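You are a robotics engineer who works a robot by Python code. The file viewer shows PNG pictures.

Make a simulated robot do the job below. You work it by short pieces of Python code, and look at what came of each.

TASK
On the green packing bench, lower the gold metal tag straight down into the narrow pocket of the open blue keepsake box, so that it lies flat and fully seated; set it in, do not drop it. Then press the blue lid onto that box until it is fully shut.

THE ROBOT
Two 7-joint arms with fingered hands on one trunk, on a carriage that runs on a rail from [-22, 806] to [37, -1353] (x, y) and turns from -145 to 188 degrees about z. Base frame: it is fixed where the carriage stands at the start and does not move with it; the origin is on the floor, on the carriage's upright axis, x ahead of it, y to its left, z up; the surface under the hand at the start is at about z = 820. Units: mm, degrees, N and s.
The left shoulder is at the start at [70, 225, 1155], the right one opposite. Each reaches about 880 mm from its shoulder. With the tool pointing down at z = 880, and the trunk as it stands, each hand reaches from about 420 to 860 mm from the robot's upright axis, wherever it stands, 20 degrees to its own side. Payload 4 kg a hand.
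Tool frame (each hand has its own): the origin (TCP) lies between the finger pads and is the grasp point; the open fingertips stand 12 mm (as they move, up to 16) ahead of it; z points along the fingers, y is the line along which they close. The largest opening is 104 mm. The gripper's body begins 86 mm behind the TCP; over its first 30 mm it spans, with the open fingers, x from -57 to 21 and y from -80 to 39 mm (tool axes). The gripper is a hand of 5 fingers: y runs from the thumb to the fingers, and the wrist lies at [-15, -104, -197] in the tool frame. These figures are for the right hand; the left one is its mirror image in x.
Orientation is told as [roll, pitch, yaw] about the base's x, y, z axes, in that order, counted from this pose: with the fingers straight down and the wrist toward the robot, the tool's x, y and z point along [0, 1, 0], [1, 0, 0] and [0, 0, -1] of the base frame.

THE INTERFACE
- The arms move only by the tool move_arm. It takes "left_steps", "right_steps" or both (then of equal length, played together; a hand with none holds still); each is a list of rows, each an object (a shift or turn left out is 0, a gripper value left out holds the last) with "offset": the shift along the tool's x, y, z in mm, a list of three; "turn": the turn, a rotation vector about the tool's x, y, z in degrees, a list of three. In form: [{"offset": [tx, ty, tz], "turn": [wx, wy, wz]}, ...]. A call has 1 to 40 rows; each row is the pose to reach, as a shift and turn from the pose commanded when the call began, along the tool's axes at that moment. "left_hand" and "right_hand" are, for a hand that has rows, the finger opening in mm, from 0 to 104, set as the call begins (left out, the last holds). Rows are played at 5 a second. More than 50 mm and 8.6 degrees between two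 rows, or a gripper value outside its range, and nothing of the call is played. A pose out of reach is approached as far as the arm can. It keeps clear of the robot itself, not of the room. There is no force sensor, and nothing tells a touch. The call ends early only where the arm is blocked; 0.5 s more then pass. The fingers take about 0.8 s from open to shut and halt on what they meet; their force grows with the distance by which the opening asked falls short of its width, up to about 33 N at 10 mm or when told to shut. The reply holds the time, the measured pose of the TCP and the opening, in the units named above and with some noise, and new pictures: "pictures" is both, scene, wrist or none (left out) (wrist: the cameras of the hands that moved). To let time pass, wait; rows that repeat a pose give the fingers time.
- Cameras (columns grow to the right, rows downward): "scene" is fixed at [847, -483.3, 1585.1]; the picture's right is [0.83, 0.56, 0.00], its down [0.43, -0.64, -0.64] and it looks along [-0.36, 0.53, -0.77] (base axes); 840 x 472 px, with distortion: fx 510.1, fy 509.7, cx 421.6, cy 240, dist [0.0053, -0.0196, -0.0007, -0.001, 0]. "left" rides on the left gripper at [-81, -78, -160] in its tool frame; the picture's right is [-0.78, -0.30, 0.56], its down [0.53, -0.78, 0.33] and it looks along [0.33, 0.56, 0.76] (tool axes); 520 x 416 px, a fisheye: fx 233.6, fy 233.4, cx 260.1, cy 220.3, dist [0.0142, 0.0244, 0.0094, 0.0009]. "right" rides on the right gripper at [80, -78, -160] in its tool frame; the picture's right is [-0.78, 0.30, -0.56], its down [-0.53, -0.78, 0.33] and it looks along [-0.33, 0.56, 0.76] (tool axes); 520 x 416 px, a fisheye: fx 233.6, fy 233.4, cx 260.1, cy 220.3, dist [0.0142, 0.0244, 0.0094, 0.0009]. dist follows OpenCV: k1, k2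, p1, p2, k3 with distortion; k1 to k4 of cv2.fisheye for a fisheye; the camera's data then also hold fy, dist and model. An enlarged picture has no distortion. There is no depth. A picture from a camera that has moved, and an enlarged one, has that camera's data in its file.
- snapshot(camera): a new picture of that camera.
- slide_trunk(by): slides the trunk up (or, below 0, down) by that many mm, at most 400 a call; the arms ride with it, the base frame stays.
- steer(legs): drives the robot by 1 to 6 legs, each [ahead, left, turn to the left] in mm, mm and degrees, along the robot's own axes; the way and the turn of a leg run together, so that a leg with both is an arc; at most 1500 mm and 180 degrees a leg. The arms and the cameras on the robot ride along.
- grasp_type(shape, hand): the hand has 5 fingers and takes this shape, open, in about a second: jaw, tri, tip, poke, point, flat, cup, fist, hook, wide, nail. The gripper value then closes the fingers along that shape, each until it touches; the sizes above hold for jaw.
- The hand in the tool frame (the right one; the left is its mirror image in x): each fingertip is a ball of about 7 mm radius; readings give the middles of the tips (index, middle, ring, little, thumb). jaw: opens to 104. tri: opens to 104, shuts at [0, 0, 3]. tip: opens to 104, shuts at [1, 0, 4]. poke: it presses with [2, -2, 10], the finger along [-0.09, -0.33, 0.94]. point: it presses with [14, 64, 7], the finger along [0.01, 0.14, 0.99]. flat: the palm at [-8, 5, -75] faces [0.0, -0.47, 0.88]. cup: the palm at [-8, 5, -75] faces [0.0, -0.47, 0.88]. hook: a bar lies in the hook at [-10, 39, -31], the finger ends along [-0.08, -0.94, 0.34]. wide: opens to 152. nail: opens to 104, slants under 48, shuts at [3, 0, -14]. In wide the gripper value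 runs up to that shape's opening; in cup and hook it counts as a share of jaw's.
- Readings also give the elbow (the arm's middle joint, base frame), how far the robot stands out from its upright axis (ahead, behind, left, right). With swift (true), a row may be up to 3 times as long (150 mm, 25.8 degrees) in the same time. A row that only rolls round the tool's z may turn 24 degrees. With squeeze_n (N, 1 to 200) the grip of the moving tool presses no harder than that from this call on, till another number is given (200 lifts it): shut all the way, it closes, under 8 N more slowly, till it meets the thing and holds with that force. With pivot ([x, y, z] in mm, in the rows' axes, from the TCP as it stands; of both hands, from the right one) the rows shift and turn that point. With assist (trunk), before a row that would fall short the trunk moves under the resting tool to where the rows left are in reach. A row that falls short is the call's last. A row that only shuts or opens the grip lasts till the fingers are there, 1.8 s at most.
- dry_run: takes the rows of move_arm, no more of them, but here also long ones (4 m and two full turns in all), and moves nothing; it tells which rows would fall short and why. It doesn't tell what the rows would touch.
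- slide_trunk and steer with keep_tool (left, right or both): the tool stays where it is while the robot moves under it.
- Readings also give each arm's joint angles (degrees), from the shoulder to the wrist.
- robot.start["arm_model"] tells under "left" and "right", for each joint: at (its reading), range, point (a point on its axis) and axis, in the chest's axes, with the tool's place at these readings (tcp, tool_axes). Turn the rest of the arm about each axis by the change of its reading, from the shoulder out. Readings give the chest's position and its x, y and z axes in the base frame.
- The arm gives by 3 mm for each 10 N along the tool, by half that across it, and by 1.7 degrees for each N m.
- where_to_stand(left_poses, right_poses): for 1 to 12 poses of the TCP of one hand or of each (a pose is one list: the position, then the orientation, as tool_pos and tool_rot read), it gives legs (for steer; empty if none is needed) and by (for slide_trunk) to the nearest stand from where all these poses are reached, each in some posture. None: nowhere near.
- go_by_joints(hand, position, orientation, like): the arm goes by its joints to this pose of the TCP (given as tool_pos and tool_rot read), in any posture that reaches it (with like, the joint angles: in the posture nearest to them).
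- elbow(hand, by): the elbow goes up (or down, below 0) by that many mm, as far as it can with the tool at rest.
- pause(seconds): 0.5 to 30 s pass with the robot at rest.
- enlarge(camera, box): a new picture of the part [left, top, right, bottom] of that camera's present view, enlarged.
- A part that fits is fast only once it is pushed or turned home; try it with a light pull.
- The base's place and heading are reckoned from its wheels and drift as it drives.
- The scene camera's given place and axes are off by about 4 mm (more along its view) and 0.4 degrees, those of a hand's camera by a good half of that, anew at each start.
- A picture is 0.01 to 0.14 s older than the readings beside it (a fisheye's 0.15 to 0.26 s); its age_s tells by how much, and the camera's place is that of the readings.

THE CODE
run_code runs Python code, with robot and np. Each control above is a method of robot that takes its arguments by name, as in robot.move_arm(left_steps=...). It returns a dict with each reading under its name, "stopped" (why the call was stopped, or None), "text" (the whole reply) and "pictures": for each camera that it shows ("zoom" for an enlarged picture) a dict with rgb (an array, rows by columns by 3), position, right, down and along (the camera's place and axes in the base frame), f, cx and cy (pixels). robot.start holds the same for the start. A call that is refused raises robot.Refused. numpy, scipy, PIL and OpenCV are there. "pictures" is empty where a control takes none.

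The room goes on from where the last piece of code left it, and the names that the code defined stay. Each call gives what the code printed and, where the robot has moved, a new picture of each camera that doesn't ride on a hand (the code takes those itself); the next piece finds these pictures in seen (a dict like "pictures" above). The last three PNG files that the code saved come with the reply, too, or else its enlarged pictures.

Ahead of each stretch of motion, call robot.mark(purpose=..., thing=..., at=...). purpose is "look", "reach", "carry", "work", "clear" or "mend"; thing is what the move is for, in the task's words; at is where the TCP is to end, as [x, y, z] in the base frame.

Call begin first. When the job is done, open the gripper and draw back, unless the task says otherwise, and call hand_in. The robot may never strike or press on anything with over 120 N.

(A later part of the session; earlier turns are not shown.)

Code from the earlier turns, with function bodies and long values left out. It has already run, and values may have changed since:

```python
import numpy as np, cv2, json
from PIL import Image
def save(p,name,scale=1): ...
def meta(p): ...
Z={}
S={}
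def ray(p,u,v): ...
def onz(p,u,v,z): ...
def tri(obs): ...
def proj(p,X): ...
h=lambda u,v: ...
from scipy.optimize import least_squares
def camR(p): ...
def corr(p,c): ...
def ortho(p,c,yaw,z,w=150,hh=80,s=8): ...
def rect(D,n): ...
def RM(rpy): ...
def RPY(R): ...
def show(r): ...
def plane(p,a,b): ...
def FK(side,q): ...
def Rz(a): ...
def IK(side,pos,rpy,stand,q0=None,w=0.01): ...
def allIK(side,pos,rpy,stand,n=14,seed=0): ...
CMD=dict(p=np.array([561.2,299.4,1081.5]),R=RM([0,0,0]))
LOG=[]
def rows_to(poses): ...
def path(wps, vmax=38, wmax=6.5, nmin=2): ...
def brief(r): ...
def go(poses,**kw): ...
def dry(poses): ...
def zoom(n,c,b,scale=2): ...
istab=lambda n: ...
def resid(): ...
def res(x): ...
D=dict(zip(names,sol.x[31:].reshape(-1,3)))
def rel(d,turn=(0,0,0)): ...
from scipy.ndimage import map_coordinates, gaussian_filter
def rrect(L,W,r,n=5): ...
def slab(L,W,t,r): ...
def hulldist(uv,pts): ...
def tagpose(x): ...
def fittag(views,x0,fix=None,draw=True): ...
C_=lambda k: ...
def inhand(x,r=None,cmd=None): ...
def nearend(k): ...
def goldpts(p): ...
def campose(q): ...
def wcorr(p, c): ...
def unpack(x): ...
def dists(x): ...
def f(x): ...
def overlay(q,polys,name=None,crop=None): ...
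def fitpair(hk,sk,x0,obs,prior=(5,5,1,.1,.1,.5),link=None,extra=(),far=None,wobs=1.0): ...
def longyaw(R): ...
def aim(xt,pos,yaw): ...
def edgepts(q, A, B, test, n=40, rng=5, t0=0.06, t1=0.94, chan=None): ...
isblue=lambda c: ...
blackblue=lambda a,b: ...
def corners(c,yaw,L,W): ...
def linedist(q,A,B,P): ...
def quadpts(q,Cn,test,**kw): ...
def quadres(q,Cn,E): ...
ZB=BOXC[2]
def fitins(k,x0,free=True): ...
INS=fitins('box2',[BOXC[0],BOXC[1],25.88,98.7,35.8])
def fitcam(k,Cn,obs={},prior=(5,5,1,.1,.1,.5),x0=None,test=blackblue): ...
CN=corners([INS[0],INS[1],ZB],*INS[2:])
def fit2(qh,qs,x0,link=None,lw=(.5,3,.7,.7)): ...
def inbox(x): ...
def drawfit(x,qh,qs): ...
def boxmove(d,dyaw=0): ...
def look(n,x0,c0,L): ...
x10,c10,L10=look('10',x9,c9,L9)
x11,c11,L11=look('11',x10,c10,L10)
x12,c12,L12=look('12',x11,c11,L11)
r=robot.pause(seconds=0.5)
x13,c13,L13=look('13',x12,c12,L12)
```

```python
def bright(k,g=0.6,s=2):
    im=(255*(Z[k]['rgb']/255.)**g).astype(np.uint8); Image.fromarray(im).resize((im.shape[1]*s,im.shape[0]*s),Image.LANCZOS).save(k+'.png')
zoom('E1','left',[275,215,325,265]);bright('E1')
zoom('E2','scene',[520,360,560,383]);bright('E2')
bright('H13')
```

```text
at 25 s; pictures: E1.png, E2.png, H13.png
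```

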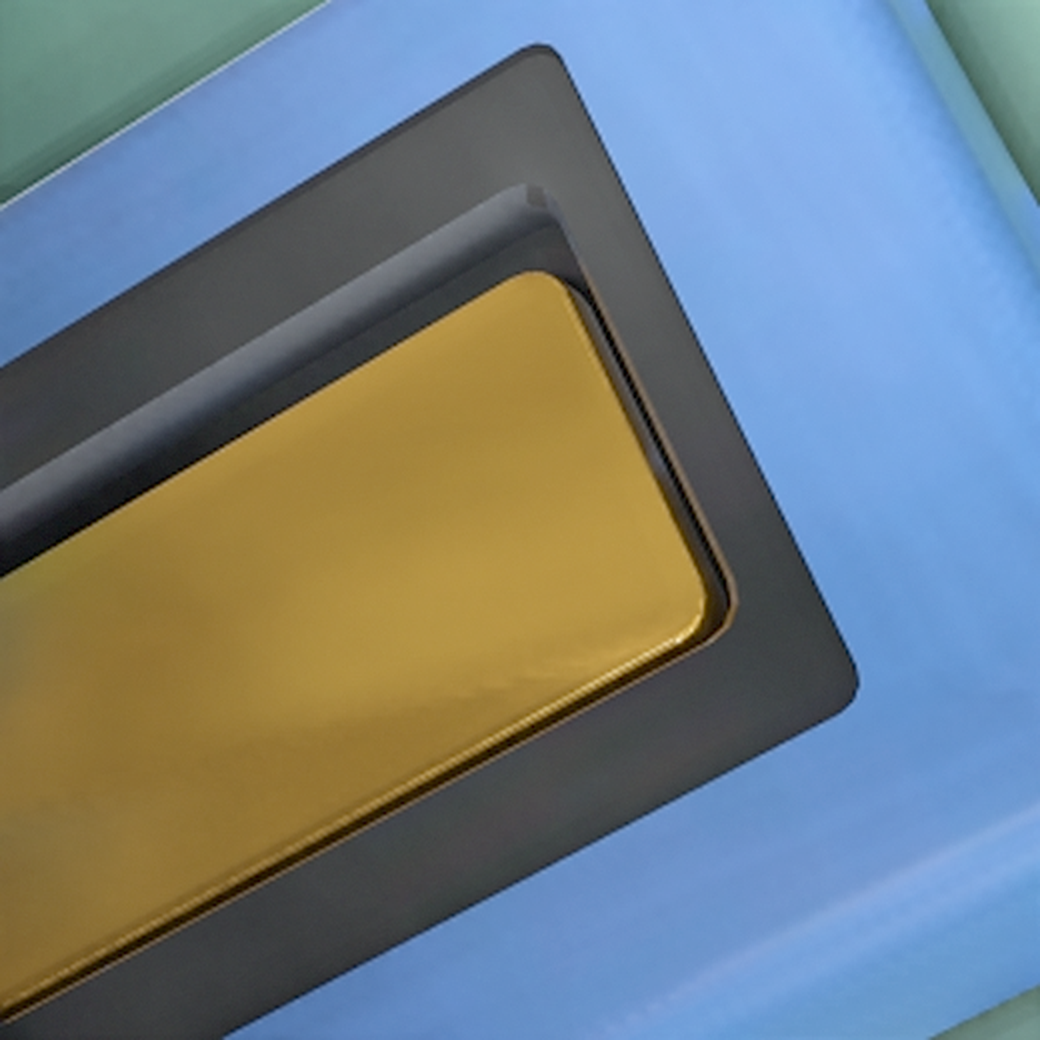

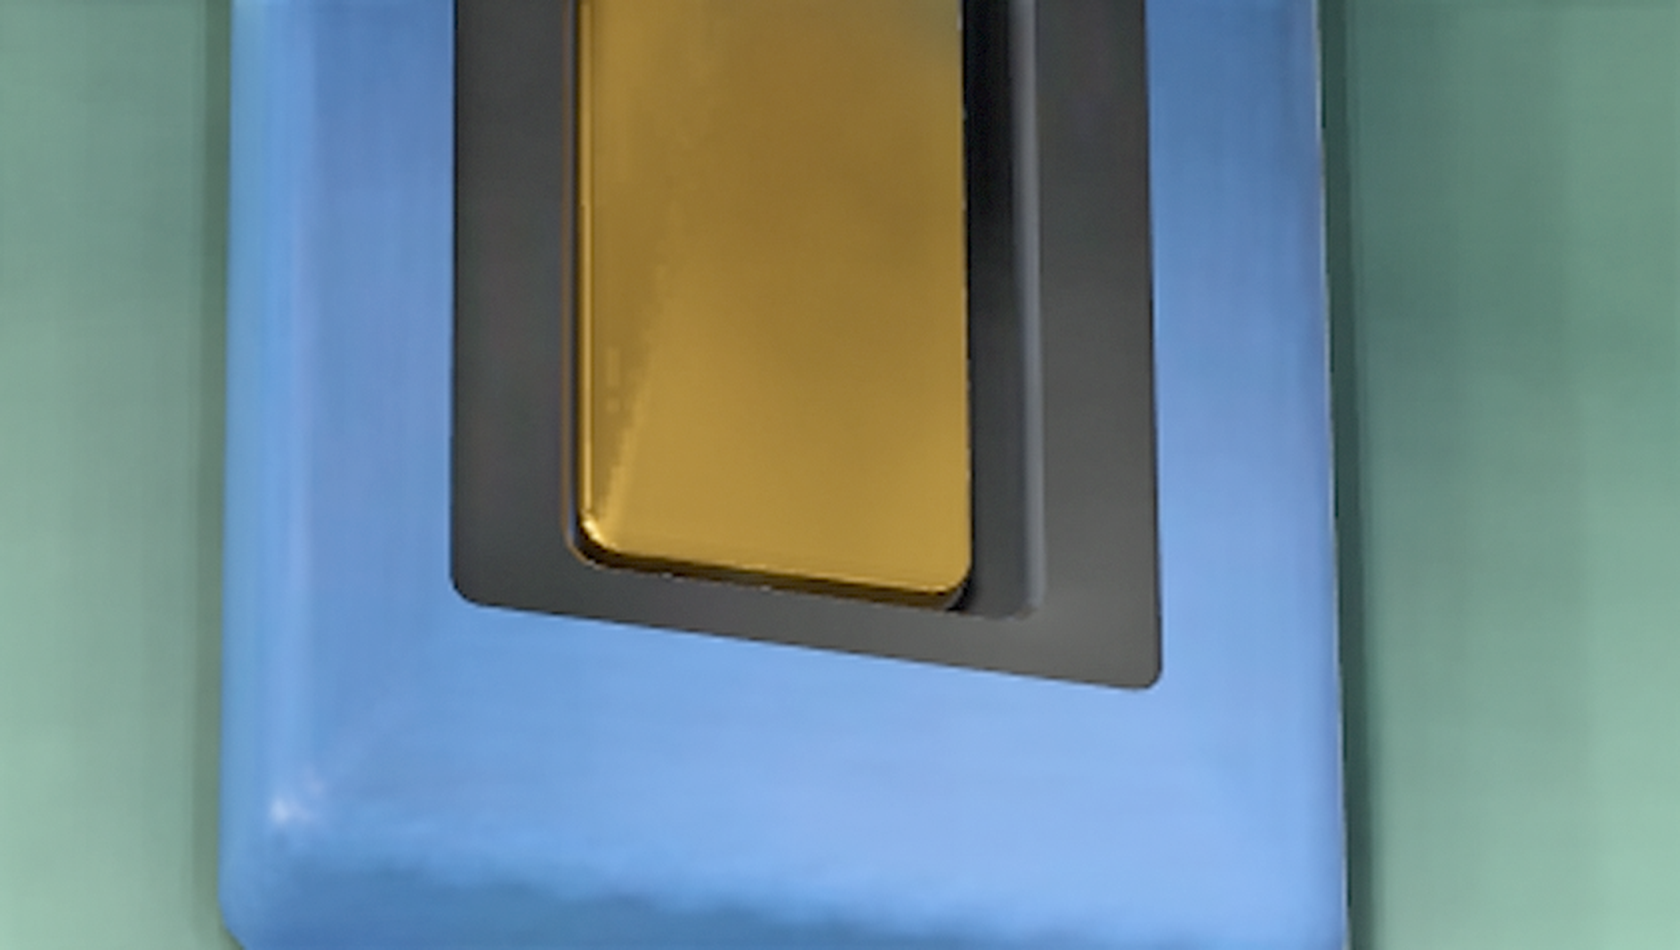

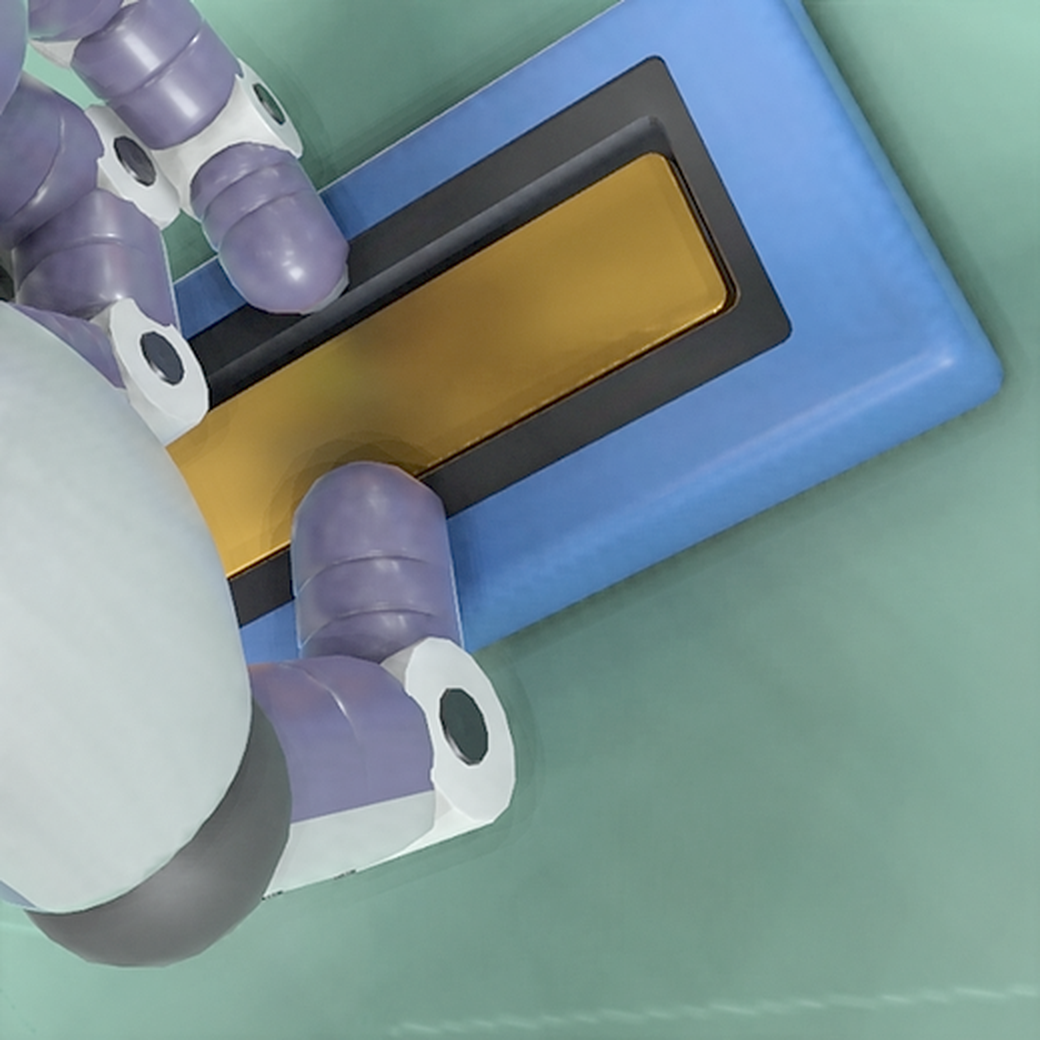

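```python
l0,l1,l2=D['lid0'],D['lid1'],D['lid2']
LC=(l1+l2)/2; LY=np.degrees(np.arctan2(*(l2-l0)[[1,0]]));print(LC,LY,np.linalg.norm(l2-l0),np.linalg.norm(l1-l0))
zoom('lidb','scene',[362,398,478,472])
ims=[ortho(C_(k),LC,LY,LC[2],w=160,hh=86,s=7) for k in ['lidb','Rlid']]
for im in ims:
    for d in (-66,66): cv2.line(im,(int((80+d)*7),0),(int((80+d)*7),40),(255,0,0),1)
    for d in (-31,31): cv2.line(im,(0,int((43+d)*7)),(60,int((43+d)*7)),(255,0,0),1)
Image.fromarray(np.vstack(ims)).save('o.png')
ims=[ortho(C_(k),[INS[0],INS[1]],INS[2]+90,ZB,w=160,hh=76,s=7) for k in ['box2','Rbox']]
for im in ims:
    for d in (-63,63): cv2.line(im,(int((80+d)*7),0),(int((80+d)*7),40),(255,0,0),1)
    for d in (-28.5,28.5): cv2.line(im,(0,int((38+d)*7)),(60,int((38+d)*7)),(255,0,0),1)
Image.fromarray(np.vstack(ims)).save('o2.png')
```

```text
[ 706.69 -274.32  830.72] 1.545539048145751 93.5496689130374 34.5670995732748
at 25 s; pictures: lidb.png, o.png, o2.png
```

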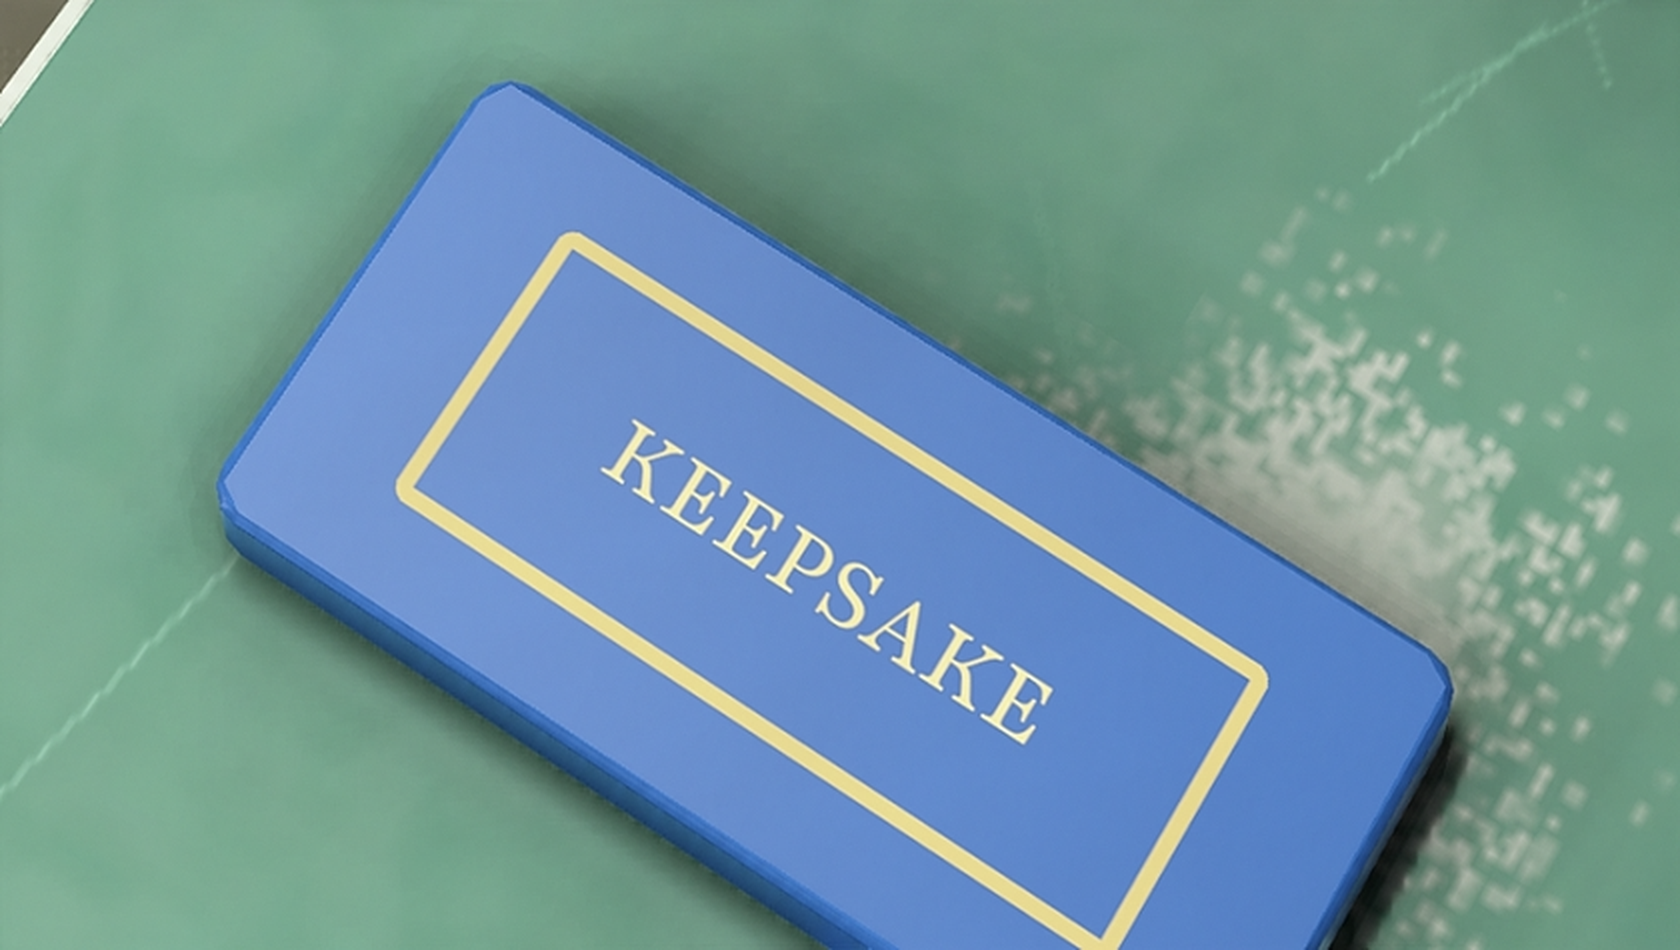

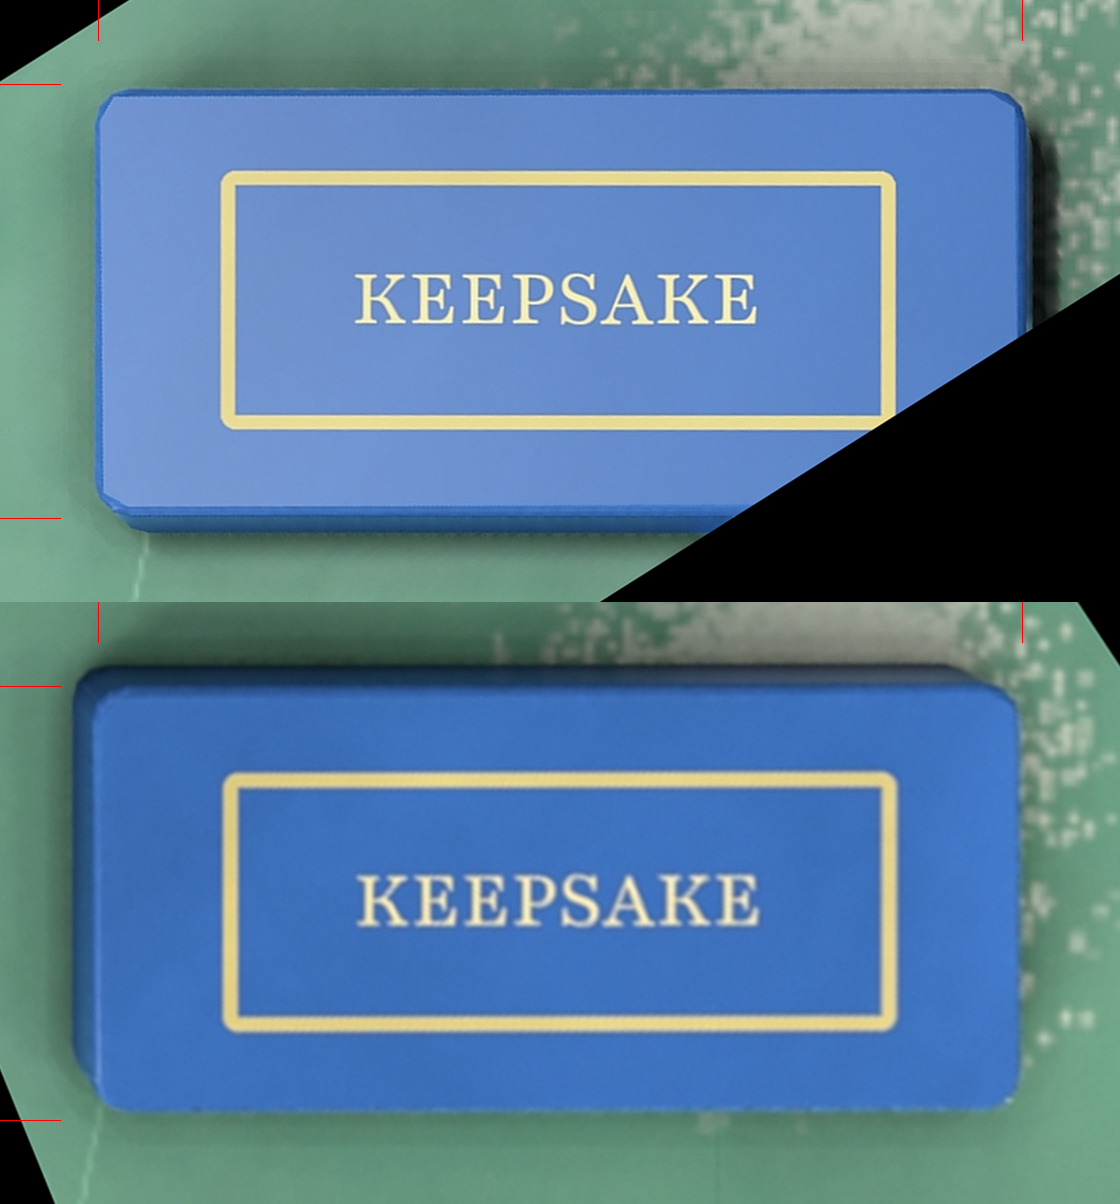

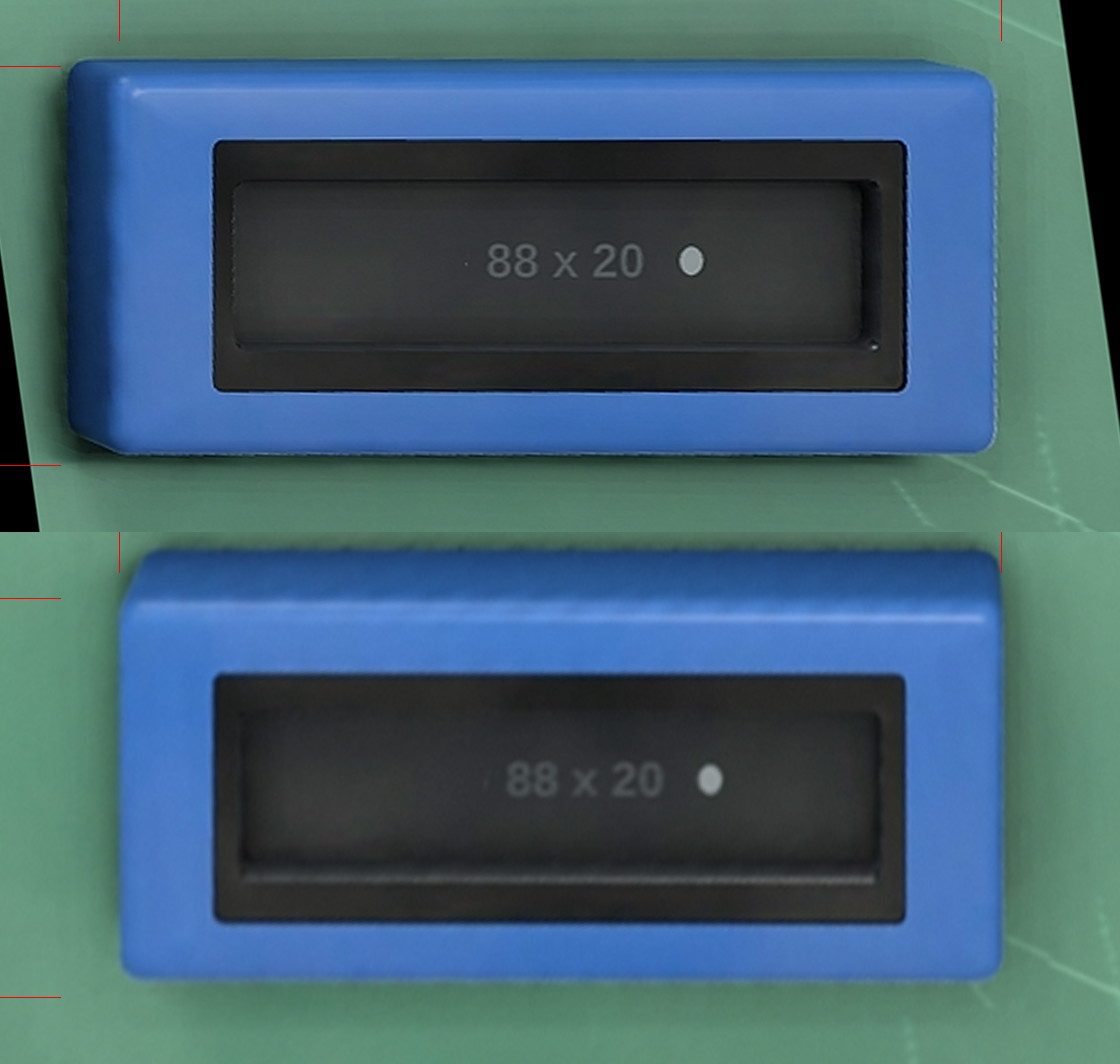

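```python
p0=CMD['p'];y0=RPY(CMD['R'])[2]
P=path([[p0[0],p0[1],p0[2]+16,0,0,y0],[p0[0]-12,p0[1]-5,p0[2]+45,0,0,y0-14],[702,-74,885,0,0,-88.5]],vmax=22,wmax=7.5)
dry(P)
robot.mark(purpose='clear',thing='gold metal tag',at=[702,-74,885])
r=go(P,left_hand=30)
robot.mark(purpose='reach',thing='blue lid',at=[707,-274,885])
r=robot.grasp_type(shape='tri',hand='left');brief(r);LOG.append(r)
zoom('T1','scene',[498,310,578,398]);bright('T1',.7)
r=robot.snapshot(camera='left'); S['h2']=r['pictures']['left']; save(S['h2'],'left.png',2)
```

```text
22 every row is in reach
left fingertips at the last pose, as now bent (base frame): [[699.0, -91.0, 898.0], [710.0, -70.0, 938.0], [726.0, -67.0, 946.0], [738.0, -66.0, 952.0], [699.0, -55.0, 899.0]]
t 30.4 stopped None pos [702.6, -74.2, 883.8] rot [0.4, 0.0, -88.4] w 30.4 cmd [702. -74. 885.] [  0.    0.  -88.5]
 tips [[-2.2, 21.0, -12.6], [8.7, -3.8, -47.5], [25.2, -6.7, -55.3], [35.7, -8.1, -60.8], [-1.9, -23.5, -15.1]] 
 q [52.4, 38.8, -32.7, 71.4, 77.6, -80.0, -45.3] elbow [470.0, 228.1, 1003.0] chest [-0.8, 0.3, 1155.0]
t 31.3 stopped None pos [702.6, -74.4, 883.9] rot [0.4, 0.0, -88.4] w 100.9 cmd [702. -74. 885.] [  0.    0.  -88.5]
 tips [[-7.6, 56.3, 4.5], [9.8, 54.8, 3.7], [25.2, -6.7, -55.3], [35.7, -8.1, -60.8], [-0.7, -57.8, 1.8]] 
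 q [52.4, 38.8, -32.7, 71.4, 77.6, -80.0, -45.3] elbow [470.0, 228.1, 1003.0] chest [-0.9, 0.3, 1155.0]
at 31 s; pictures: scene, T1.png, left.png
```

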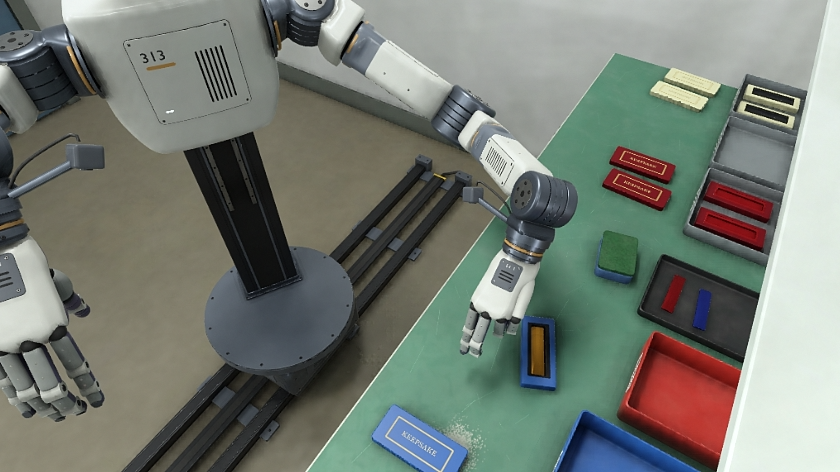

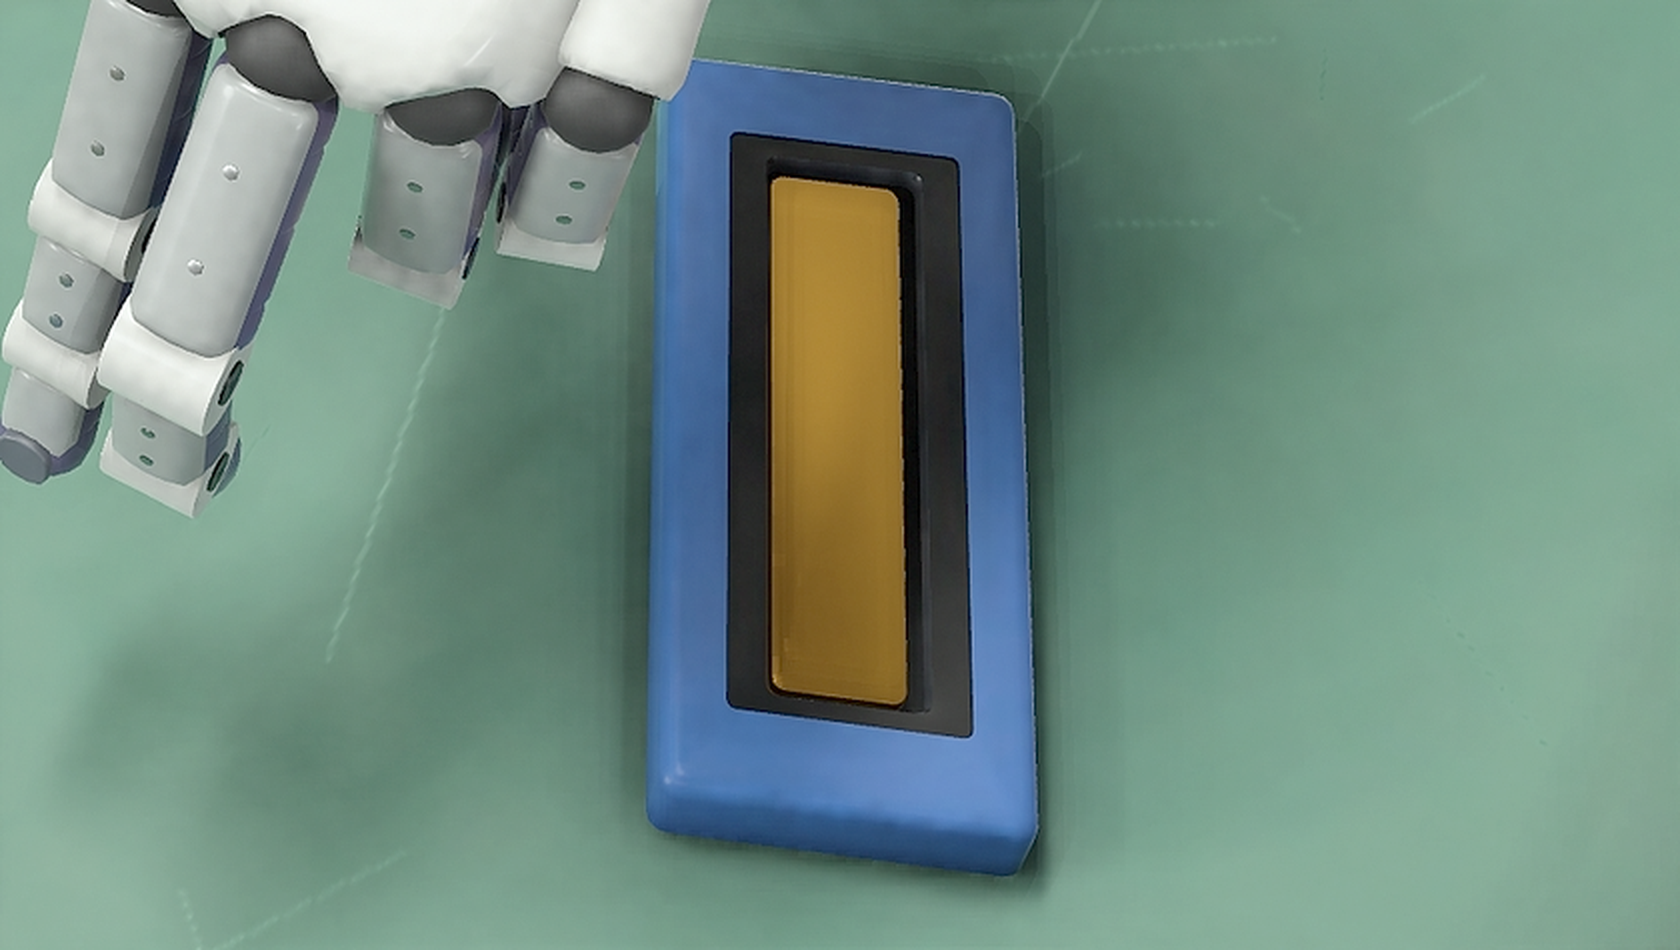

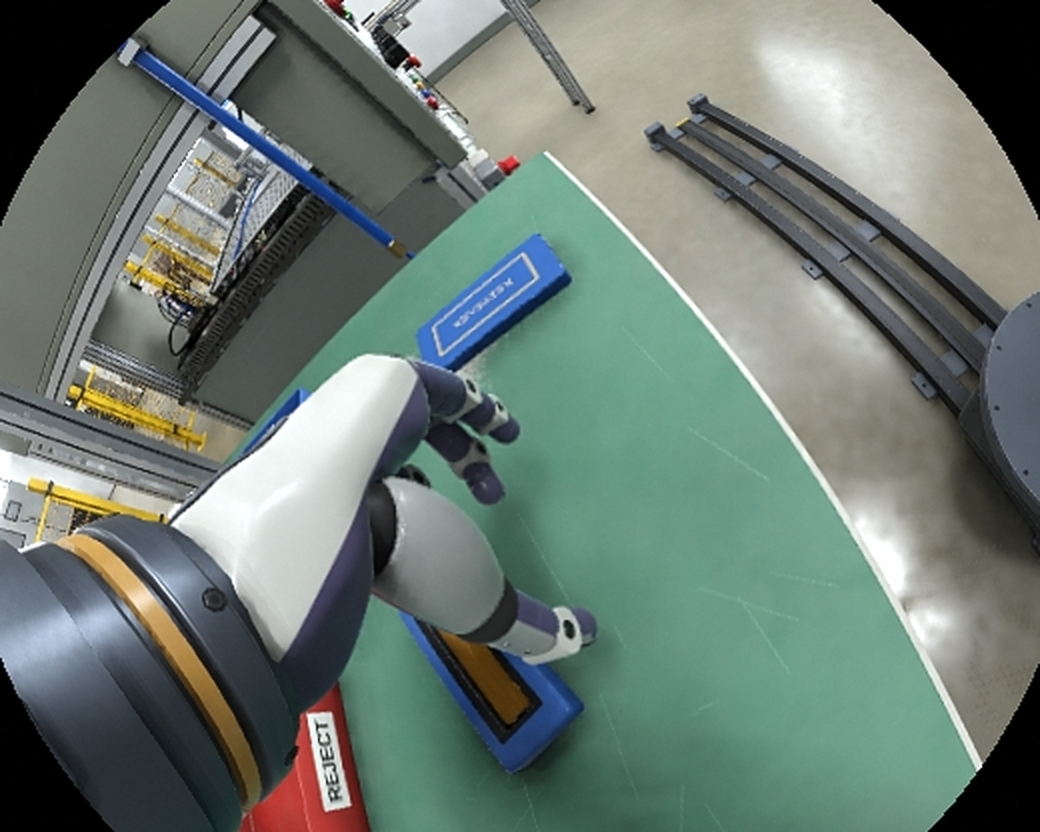

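```python
zoom('T2','left',[205,310,300,390]);bright('T2',.7)
for uv in [(465,150),(340,5),(518,160),(420,62),(437,103),(470,125),(330,0)]:
    o,d=ray(S['h2'],*h(*uv)); print(uv,[(o+d*(y-o[1])/d[1]).round(0).tolist() for y in (-470,-700,-900)])
c=fitcam('T2',CN,prior=(3,3,1,.1,.1,.3),x0=np.zeros(6));qT=wcorr(C_('T2'),c)
def flatfit(views,x0):
    G=[goldpts(q) for q in views];o=rrect(87.9,19.75,1.9);M=np.c_[o,np.zeros(len(o))];x=np.array(x0,float)
    d=lambda x:[hulldist(proj(q,x[:3]+M@RM(x[3:6]).T),g) for q,g in zip(views,G)]
    kp=[np.ones(len(g),bool) for g in G]
    for fs,th in [(1,4),(.5,2),(.5,2)]:
        x=least_squares(lambda x:np.concatenate([a[k] for a,k in zip(d(x),kp)]),x,loss='cauchy',f_scale=fs).x;kp=[abs(a)<th for a in d(x)]
    return x
xf=flatfit([C_('T1'),qT,wcorr(C_('H13'),c13)],[785,-40,832.2,0,0,25.9]);print(xf);inbox(xf)
```

```text
(465, 150) [[656.0, -470.0, 857.0], [675.0, -700.0, 768.0], [691.0, -900.0, 690.0]]
(340, 5) [[643.0, -470.0, 1041.0], [655.0, -700.0, 1041.0], [666.0, -900.0, 1041.0]]
(518, 160) [[622.0, -470.0, 810.0], [624.0, -700.0, 698.0], [625.0, -900.0, 600.0]]
(420, 62) [[629.0, -470.0, 955.0], [634.0, -700.0, 914.0], [639.0, -900.0, 877.0]]
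(437, 103) [[644.0, -470.0, 915.0], [657.0, -700.0, 853.0], [668.0, -900.0, 799.0]]
(470, 125) [[635.0, -470.0, 875.0], [644.0, -700.0, 794.0], [651.0, -900.0, 724.0]]
(330, 0) [[646.0, -470.0, 1050.0], [660.0, -700.0, 1054.0], [671.0, -900.0, 1057.0]]
T2 cam [-1.14 -1.07 -0.29  0.01  0.04 -0.12] [40, 40, 0, 15] 0.1
[784.82 -40.61 831.99   0.17  -0.66  25.9 ]
bottom near/mid/far in box axes (z down): [[-44.65, -1.07, 4.71], [-0.71, -1.15, 4.58], [43.22, -1.23, 4.45]] turn [-0.66  0.17 -0.1 ]
at 31 s; pictures: T2.png
```

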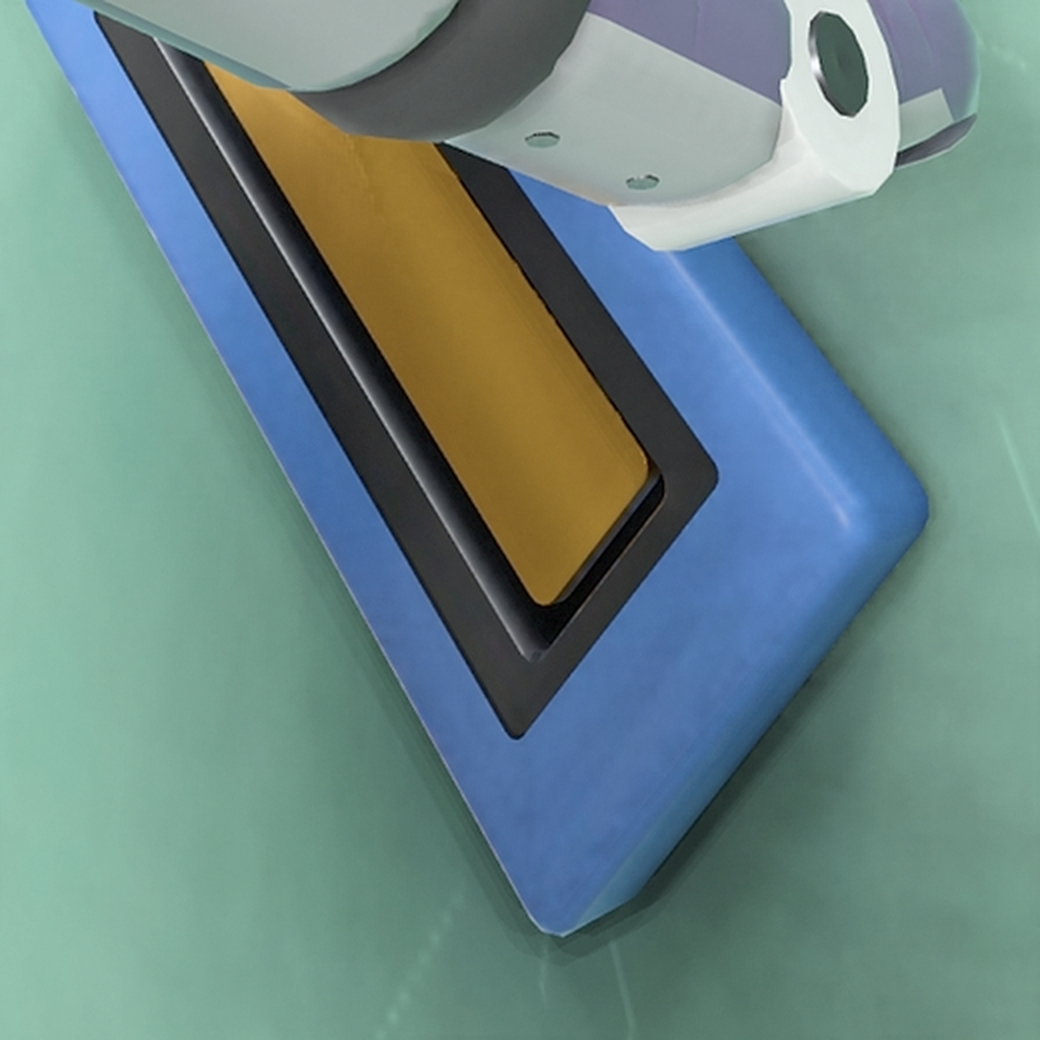

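```python
ch0=np.array(LOG[-1]['chest position']);hd0=np.degrees(np.arctan2(LOG[-1]['chest axes'][0][1],LOG[-1]['chest axes'][0][0]));pos0=np.array(LOG[-1]['left_tool_pos'])
v=Rz(hd0).T@np.array([0.0273*200,-200,0]);print(hd0,v)
r=robot.steer(legs=[[round(v[0],1),round(v[1],1),0]]);LOG.append(r);print(r['text'])
```

```text
-29.77472876818985 [ 104.06 -170.89    0.  ]
time_s: 33.2
left_tool_pos: [706.5, -271.5, 883.0]
left_tool_rot: [0.4, 0.0, -88.6]
left_width: 98.1
left_shape: tri
left_fingertips: [[-7.8, 54.8, 4.3], [8.0, 58.9, 4.4], [25.2, -6.7, -55.3], [35.7, -8.1, -60.8], [-0.6, -59.1, 1.7]]
left_joint angles: [52.4, 38.8, -32.7, 71.4, 77.6, -80.0, -45.3]
left_elbow: [474.7, 31.4, 1000.8]
right_tool_pos: [418.3, -667.3, 1101.1]
right_tool_rot: [0.2, 0.2, -29.9]
right_width: 103.5
right_shape: jaw
right_fingertips: [[6.4, 58.7, 4.2], [-10.3, 59.2, 3.7], [-27.7, 59.1, 0.1], [-43.2, 57.4, -18.2], [-0.2, -58.7, 2.0]]
right_joint angles: [88.4, 44.8, -62.3, 103.2, -115.9, 94.4, -129.3]
right_elbow: [61.0, -747.7, 1155.9]
trunk travel left (down, up): [-649.0, 291.0]
robot x, y, heading: [5.6, -192.8, -29.9]
stands out: [828.0, 746.0, 1108.0, 1241.0]
chest position: [7.2, -197.6, 1153.9]
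chest axes: [[0.8668, -0.4986, -0.0005], [0.4986, 0.8668, 0.0011], [-0.0001, -0.0012, 1.0]]
at 33 s; pictures: scene
```

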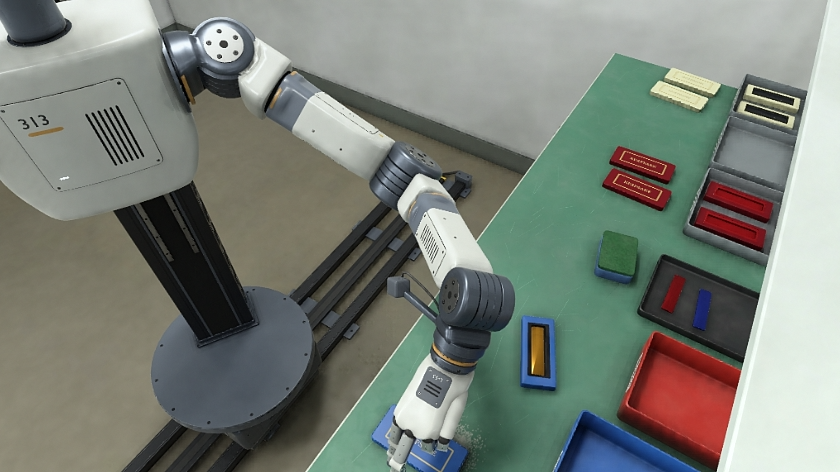

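```python
r=robot.pause(seconds=0.5);LOG.append(r)
CMD['p']=CMD['p']+(np.array(r['left_tool_pos'])+np.array(LOG[-2]['left_tool_pos']))/2-pos0; CMD['R']=Rz(-0.13)@CMD['R'];brief(r)
p=zoom('K1','left',[205,185,375,355]); zoom('sK1','scene',[362,398,478,472])
```

```text
t 33.8 stopped None pos [706.7, -271.1, 883.1] rot [0.4, 0.0, -88.5] w 98.1 cmd [ 706.   -270.9   884.15] [  0.     0.   -88.63]
 tips [[-7.8, 54.8, 4.3], [8.0, 58.9, 4.4], [25.2, -6.7, -55.3], [35.7, -8.1, -60.8], [-0.6, -59.1, 1.7]] 
 q [52.4, 38.8, -32.7, 71.4, 77.6, -80.0, -45.3] elbow [474.8, 27.7, 1000.9] chest [7.3, -197.1, 1153.9]
at 34 s; pictures: scene, K1.png, sK1.png
```

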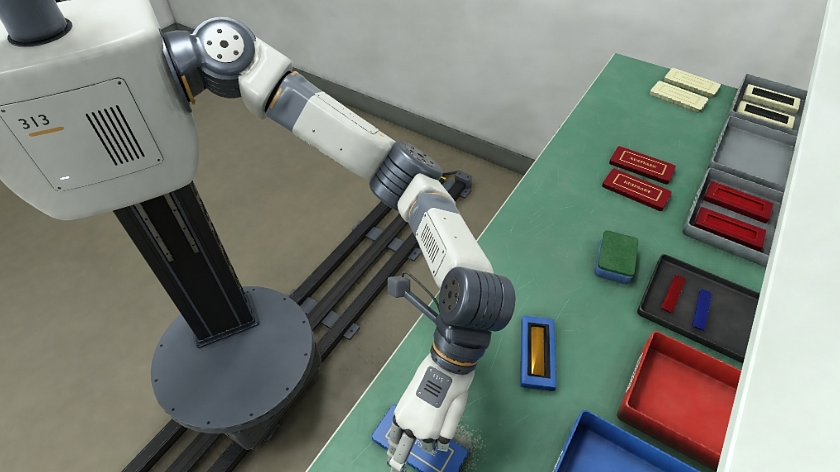

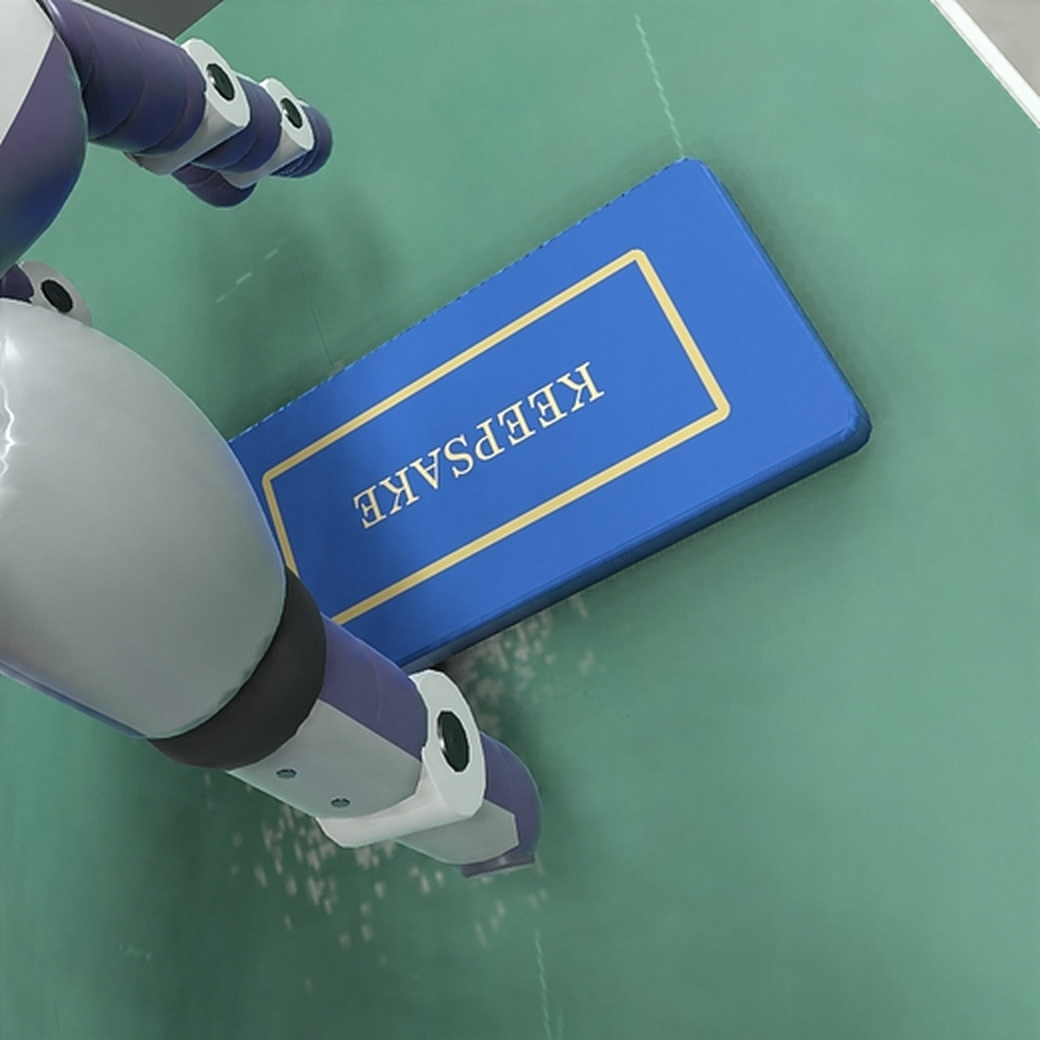

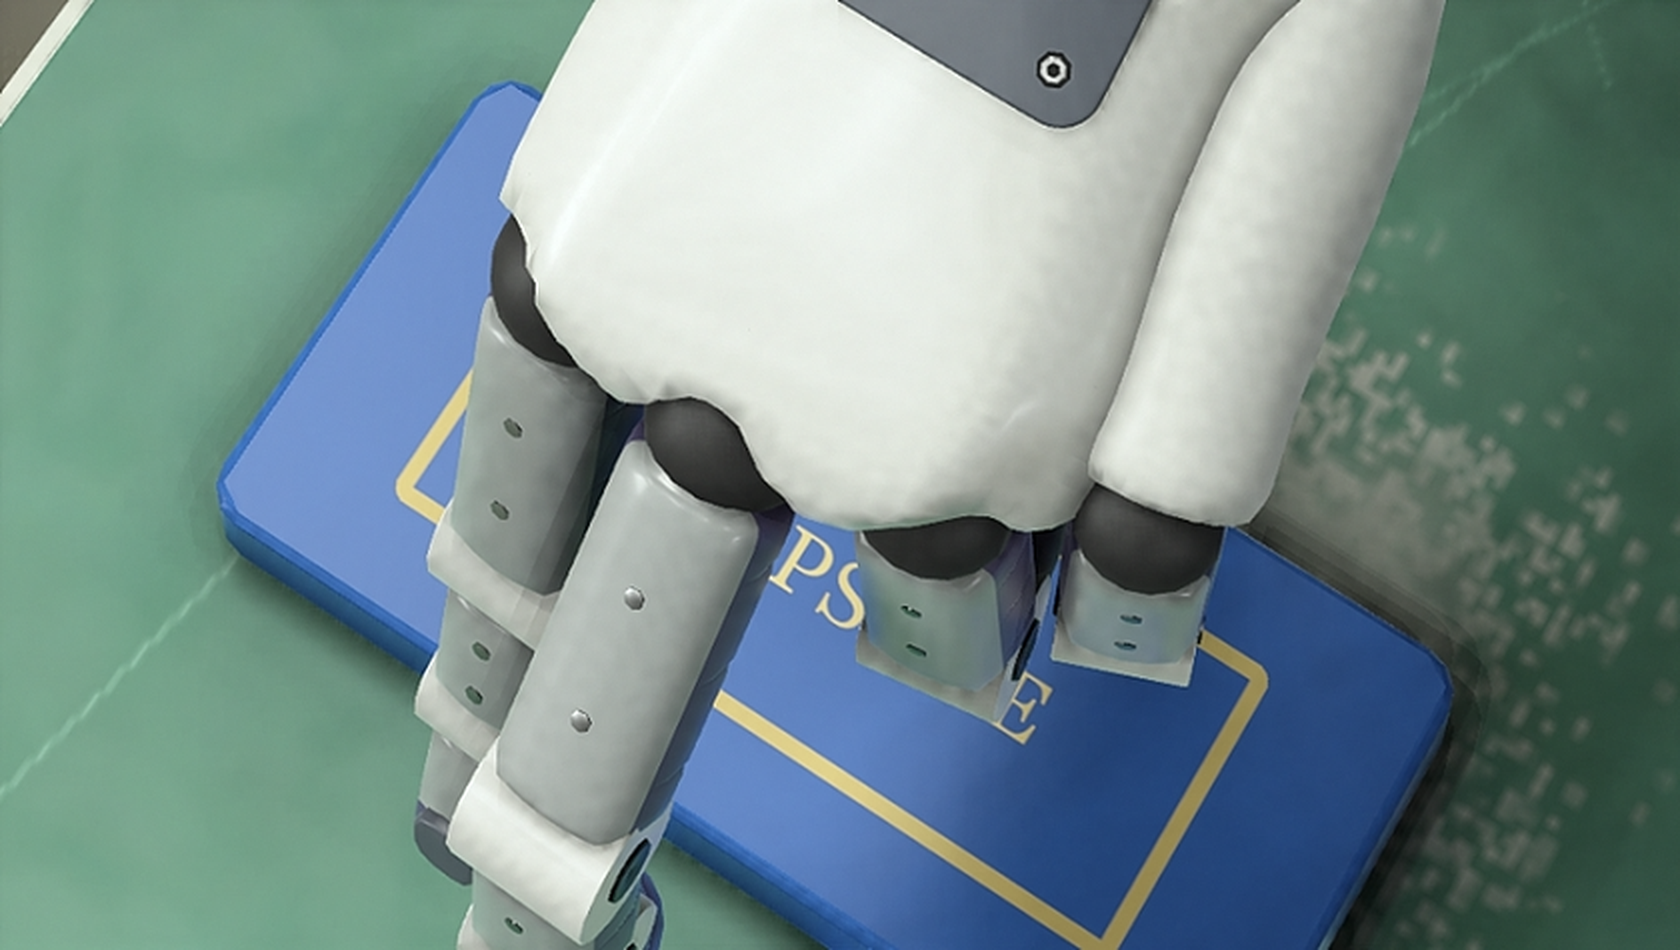

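```python
def ridgepts(q,A,B,n=50,rng=8,t0=.05,t1=.95):
    im=q['rgb'].astype(float);H,W=im.shape[:2]
    uv=proj(q,A+np.linspace(t0,t1,n)[:,None]*(B-A));t=uv[-1]-uv[0];t/=np.linalg.norm(t);nr=np.array([-t[1],t[0]]);s=np.arange(-rng,rng+.01,.25);out=[]
    for a in uv:
        if not(rng<a[0]<W-rng-1 and rng<a[1]<H-rng-1): continue
        c=a+s[:,None]*nr;col=np.array([map_coordinates(im[...,k],[c[:,1],c[:,0]],order=1) for k in range(3)]).T
        bl=lambda c:c[2]>c[1]*1.2 and c[1]>c[0]*1.12
        if not(bl(col[0]) and bl(col[-1])): continue
        v=col[:,0];j=v.argmax()
        if col[j,0]<col[j,2]*1.1: continue
        th=(v[j]+(v[0]+v[-1])/2)/2;u=np.where((v[:-1]<th)&(v[1:]>=th))[0];d=np.where((v[:-1]>=th)&(v[1:]<th))[0]
        if len(u)!=1 or len(d)!=1: continue
        u,d=u[0],d[0];out.append(a+nr*((s[u]+.25*(th-v[u])/(v[u+1]-v[u]))+(s[d]+.25*(th-v[d])/(v[d+1]-v[d])))/2)
    return np.array(out).reshape(-1,2)
FR=[94.4,34.9]
def frame(x,FRd=None):
    L,W=FRd if FRd is not None else FR
    return np.array(x[:3])+np.array([[L/2,-W/2,0],[L/2,W/2,0],[-L/2,W/2,0],[-L/2,-W/2,0]])@RM(x[3:6]).T
def fitlid(views,x0,sig,size=False,rngs=(16,10,10)):
    x0=np.r_[x0[:6],FR];x=x0.copy();sg=np.r_[sig,[2,2] if size else [.001,.001]]
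    for rng in rngs:
        E=[[ridgepts(q,Cn[i],Cn[(i+1)%4],rng=rng) for i in range(4)] for q in views for Cn in [frame(x,x[6:])]]
        f=lambda x:np.r_[np.concatenate([quadres(q,frame(x,x[6:]),e) for q,e in zip(views,E)]),(x-x0)/sg]
        s=least_squares(f,x,loss='soft_l1',f_scale=.3);x=s.x
    print('lid',x,[[len(a) for a in e] for e in E],'rms',s.fun[:-8].std().round(2));return x
xl=fitlid([C_('lidb'),C_('Rlid')],[*LC,0,0,LY-90],[3,3,1,.01,.01,1],size=True);FR=list(xl[6:]);LID0=xl[:6].copy()
xk=fitlid([C_('K1')],LID0,[6,6,2,.3,.3,2],rngs=(22,12,8,8))
xk2=fitlid([C_('K1')],np.r_[xk[:2],LID0[2:]],[6,6,.01,.01,.01,2],rngs=(12,8,8))
print(inhand(xk),inhand(xk2))
```

```text
lid [ 706.49 -274.23  830.81   -0.      0.    -88.48   94.27   34.9 ] [[48, 50, 50, 50], [50, 50, 50, 50]] rms 0.34
lid [ 707.36 -273.6   831.6     0.06   -0.02  -88.6    94.27   34.9 ] [[5, 50, 50, 49]] rms 0.04
lid [ 707.51 -273.9   830.82   -0.     -0.    -88.61   94.27   34.9 ] [[10, 50, 50, 49]] rms 0.17
(array([ 1.3 ,  2.73, 52.55]), array([-0.02,  0.06, -0.03])) (array([ 1.44,  3.03, 53.33]), array([-0.  , -0.  , -0.02]))
at 34 s; pictures: none, as the robot has not moved
```

```python
pg,Rg=rel([1.0,3.0,48.5]);yw=RPY(Rg)[2]
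robot.mark(purpose='reach',thing='blue lid',at=rel([1.0,3.0,51.5])[0].round(1).tolist())
r=go(path([[pg[0],pg[1],pg[2]+22,0,0,yw],[*pg,0,0,yw]],vmax=16),left_hand=76,squeeze_n=20)
r=robot.pause(seconds=0.5);brief(r);LOG.append(r)
p=zoom('K2','left',[205,180,375,350]); zoom('sK2','scene',[362,398,478,472])
xk=fitlid([C_('K2')],xk,[3,3,2,.3,.3,1],rngs=(22,12,10,10));print(inhand(xk))
```

```text
t 35.6 stopped None pos [707.5, -274.2, 835.9] rot [0.4, 0.0, -88.5] w 75.7 cmd [ 707.07 -273.88  835.65] [  0.     0.   -88.63]
 tips [[-7.5, 44.8, 3.6], [7.6, 44.9, 3.8], [25.2, -6.7, -55.3], [37.1, -7.7, -60.6], [-0.1, -45.7, 3.3]] 
 q [49.0, 37.2, -33.1, 68.3, 76.6, -75.8, -48.9] elbow [468.2, 22.6, 986.7] chest [4.5, -195.9, 1154.5]
t 36.1 stopped None pos [707.4, -274.3, 835.7] rot [0.4, 0.0, -88.5] w 75.7 cmd [ 707.07 -273.88  835.65] [  0.     0.   -88.63]
 tips [[-7.5, 44.8, 3.6], [7.6, 44.9, 3.8], [25.2, -6.7, -55.3], [37.1, -7.7, -60.6], [-0.1, -45.7, 3.3]] 
 q [49.0, 37.2, -33.1, 68.3, 76.6, -75.8, -48.9] elbow [468.2, 22.6, 986.7] chest [4.5, -196.0, 1154.5]
lid [ 707.95 -271.81  831.67    0.11   -0.05  -88.48   94.27   34.9 ] [[0, 42, 50, 37]] rms 0.04
(array([ 0.92, -2.05,  3.98]), array([-0.05,  0.11, -0.15]))
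at 36 s; pictures: scene, K2.png, sK2.png
```

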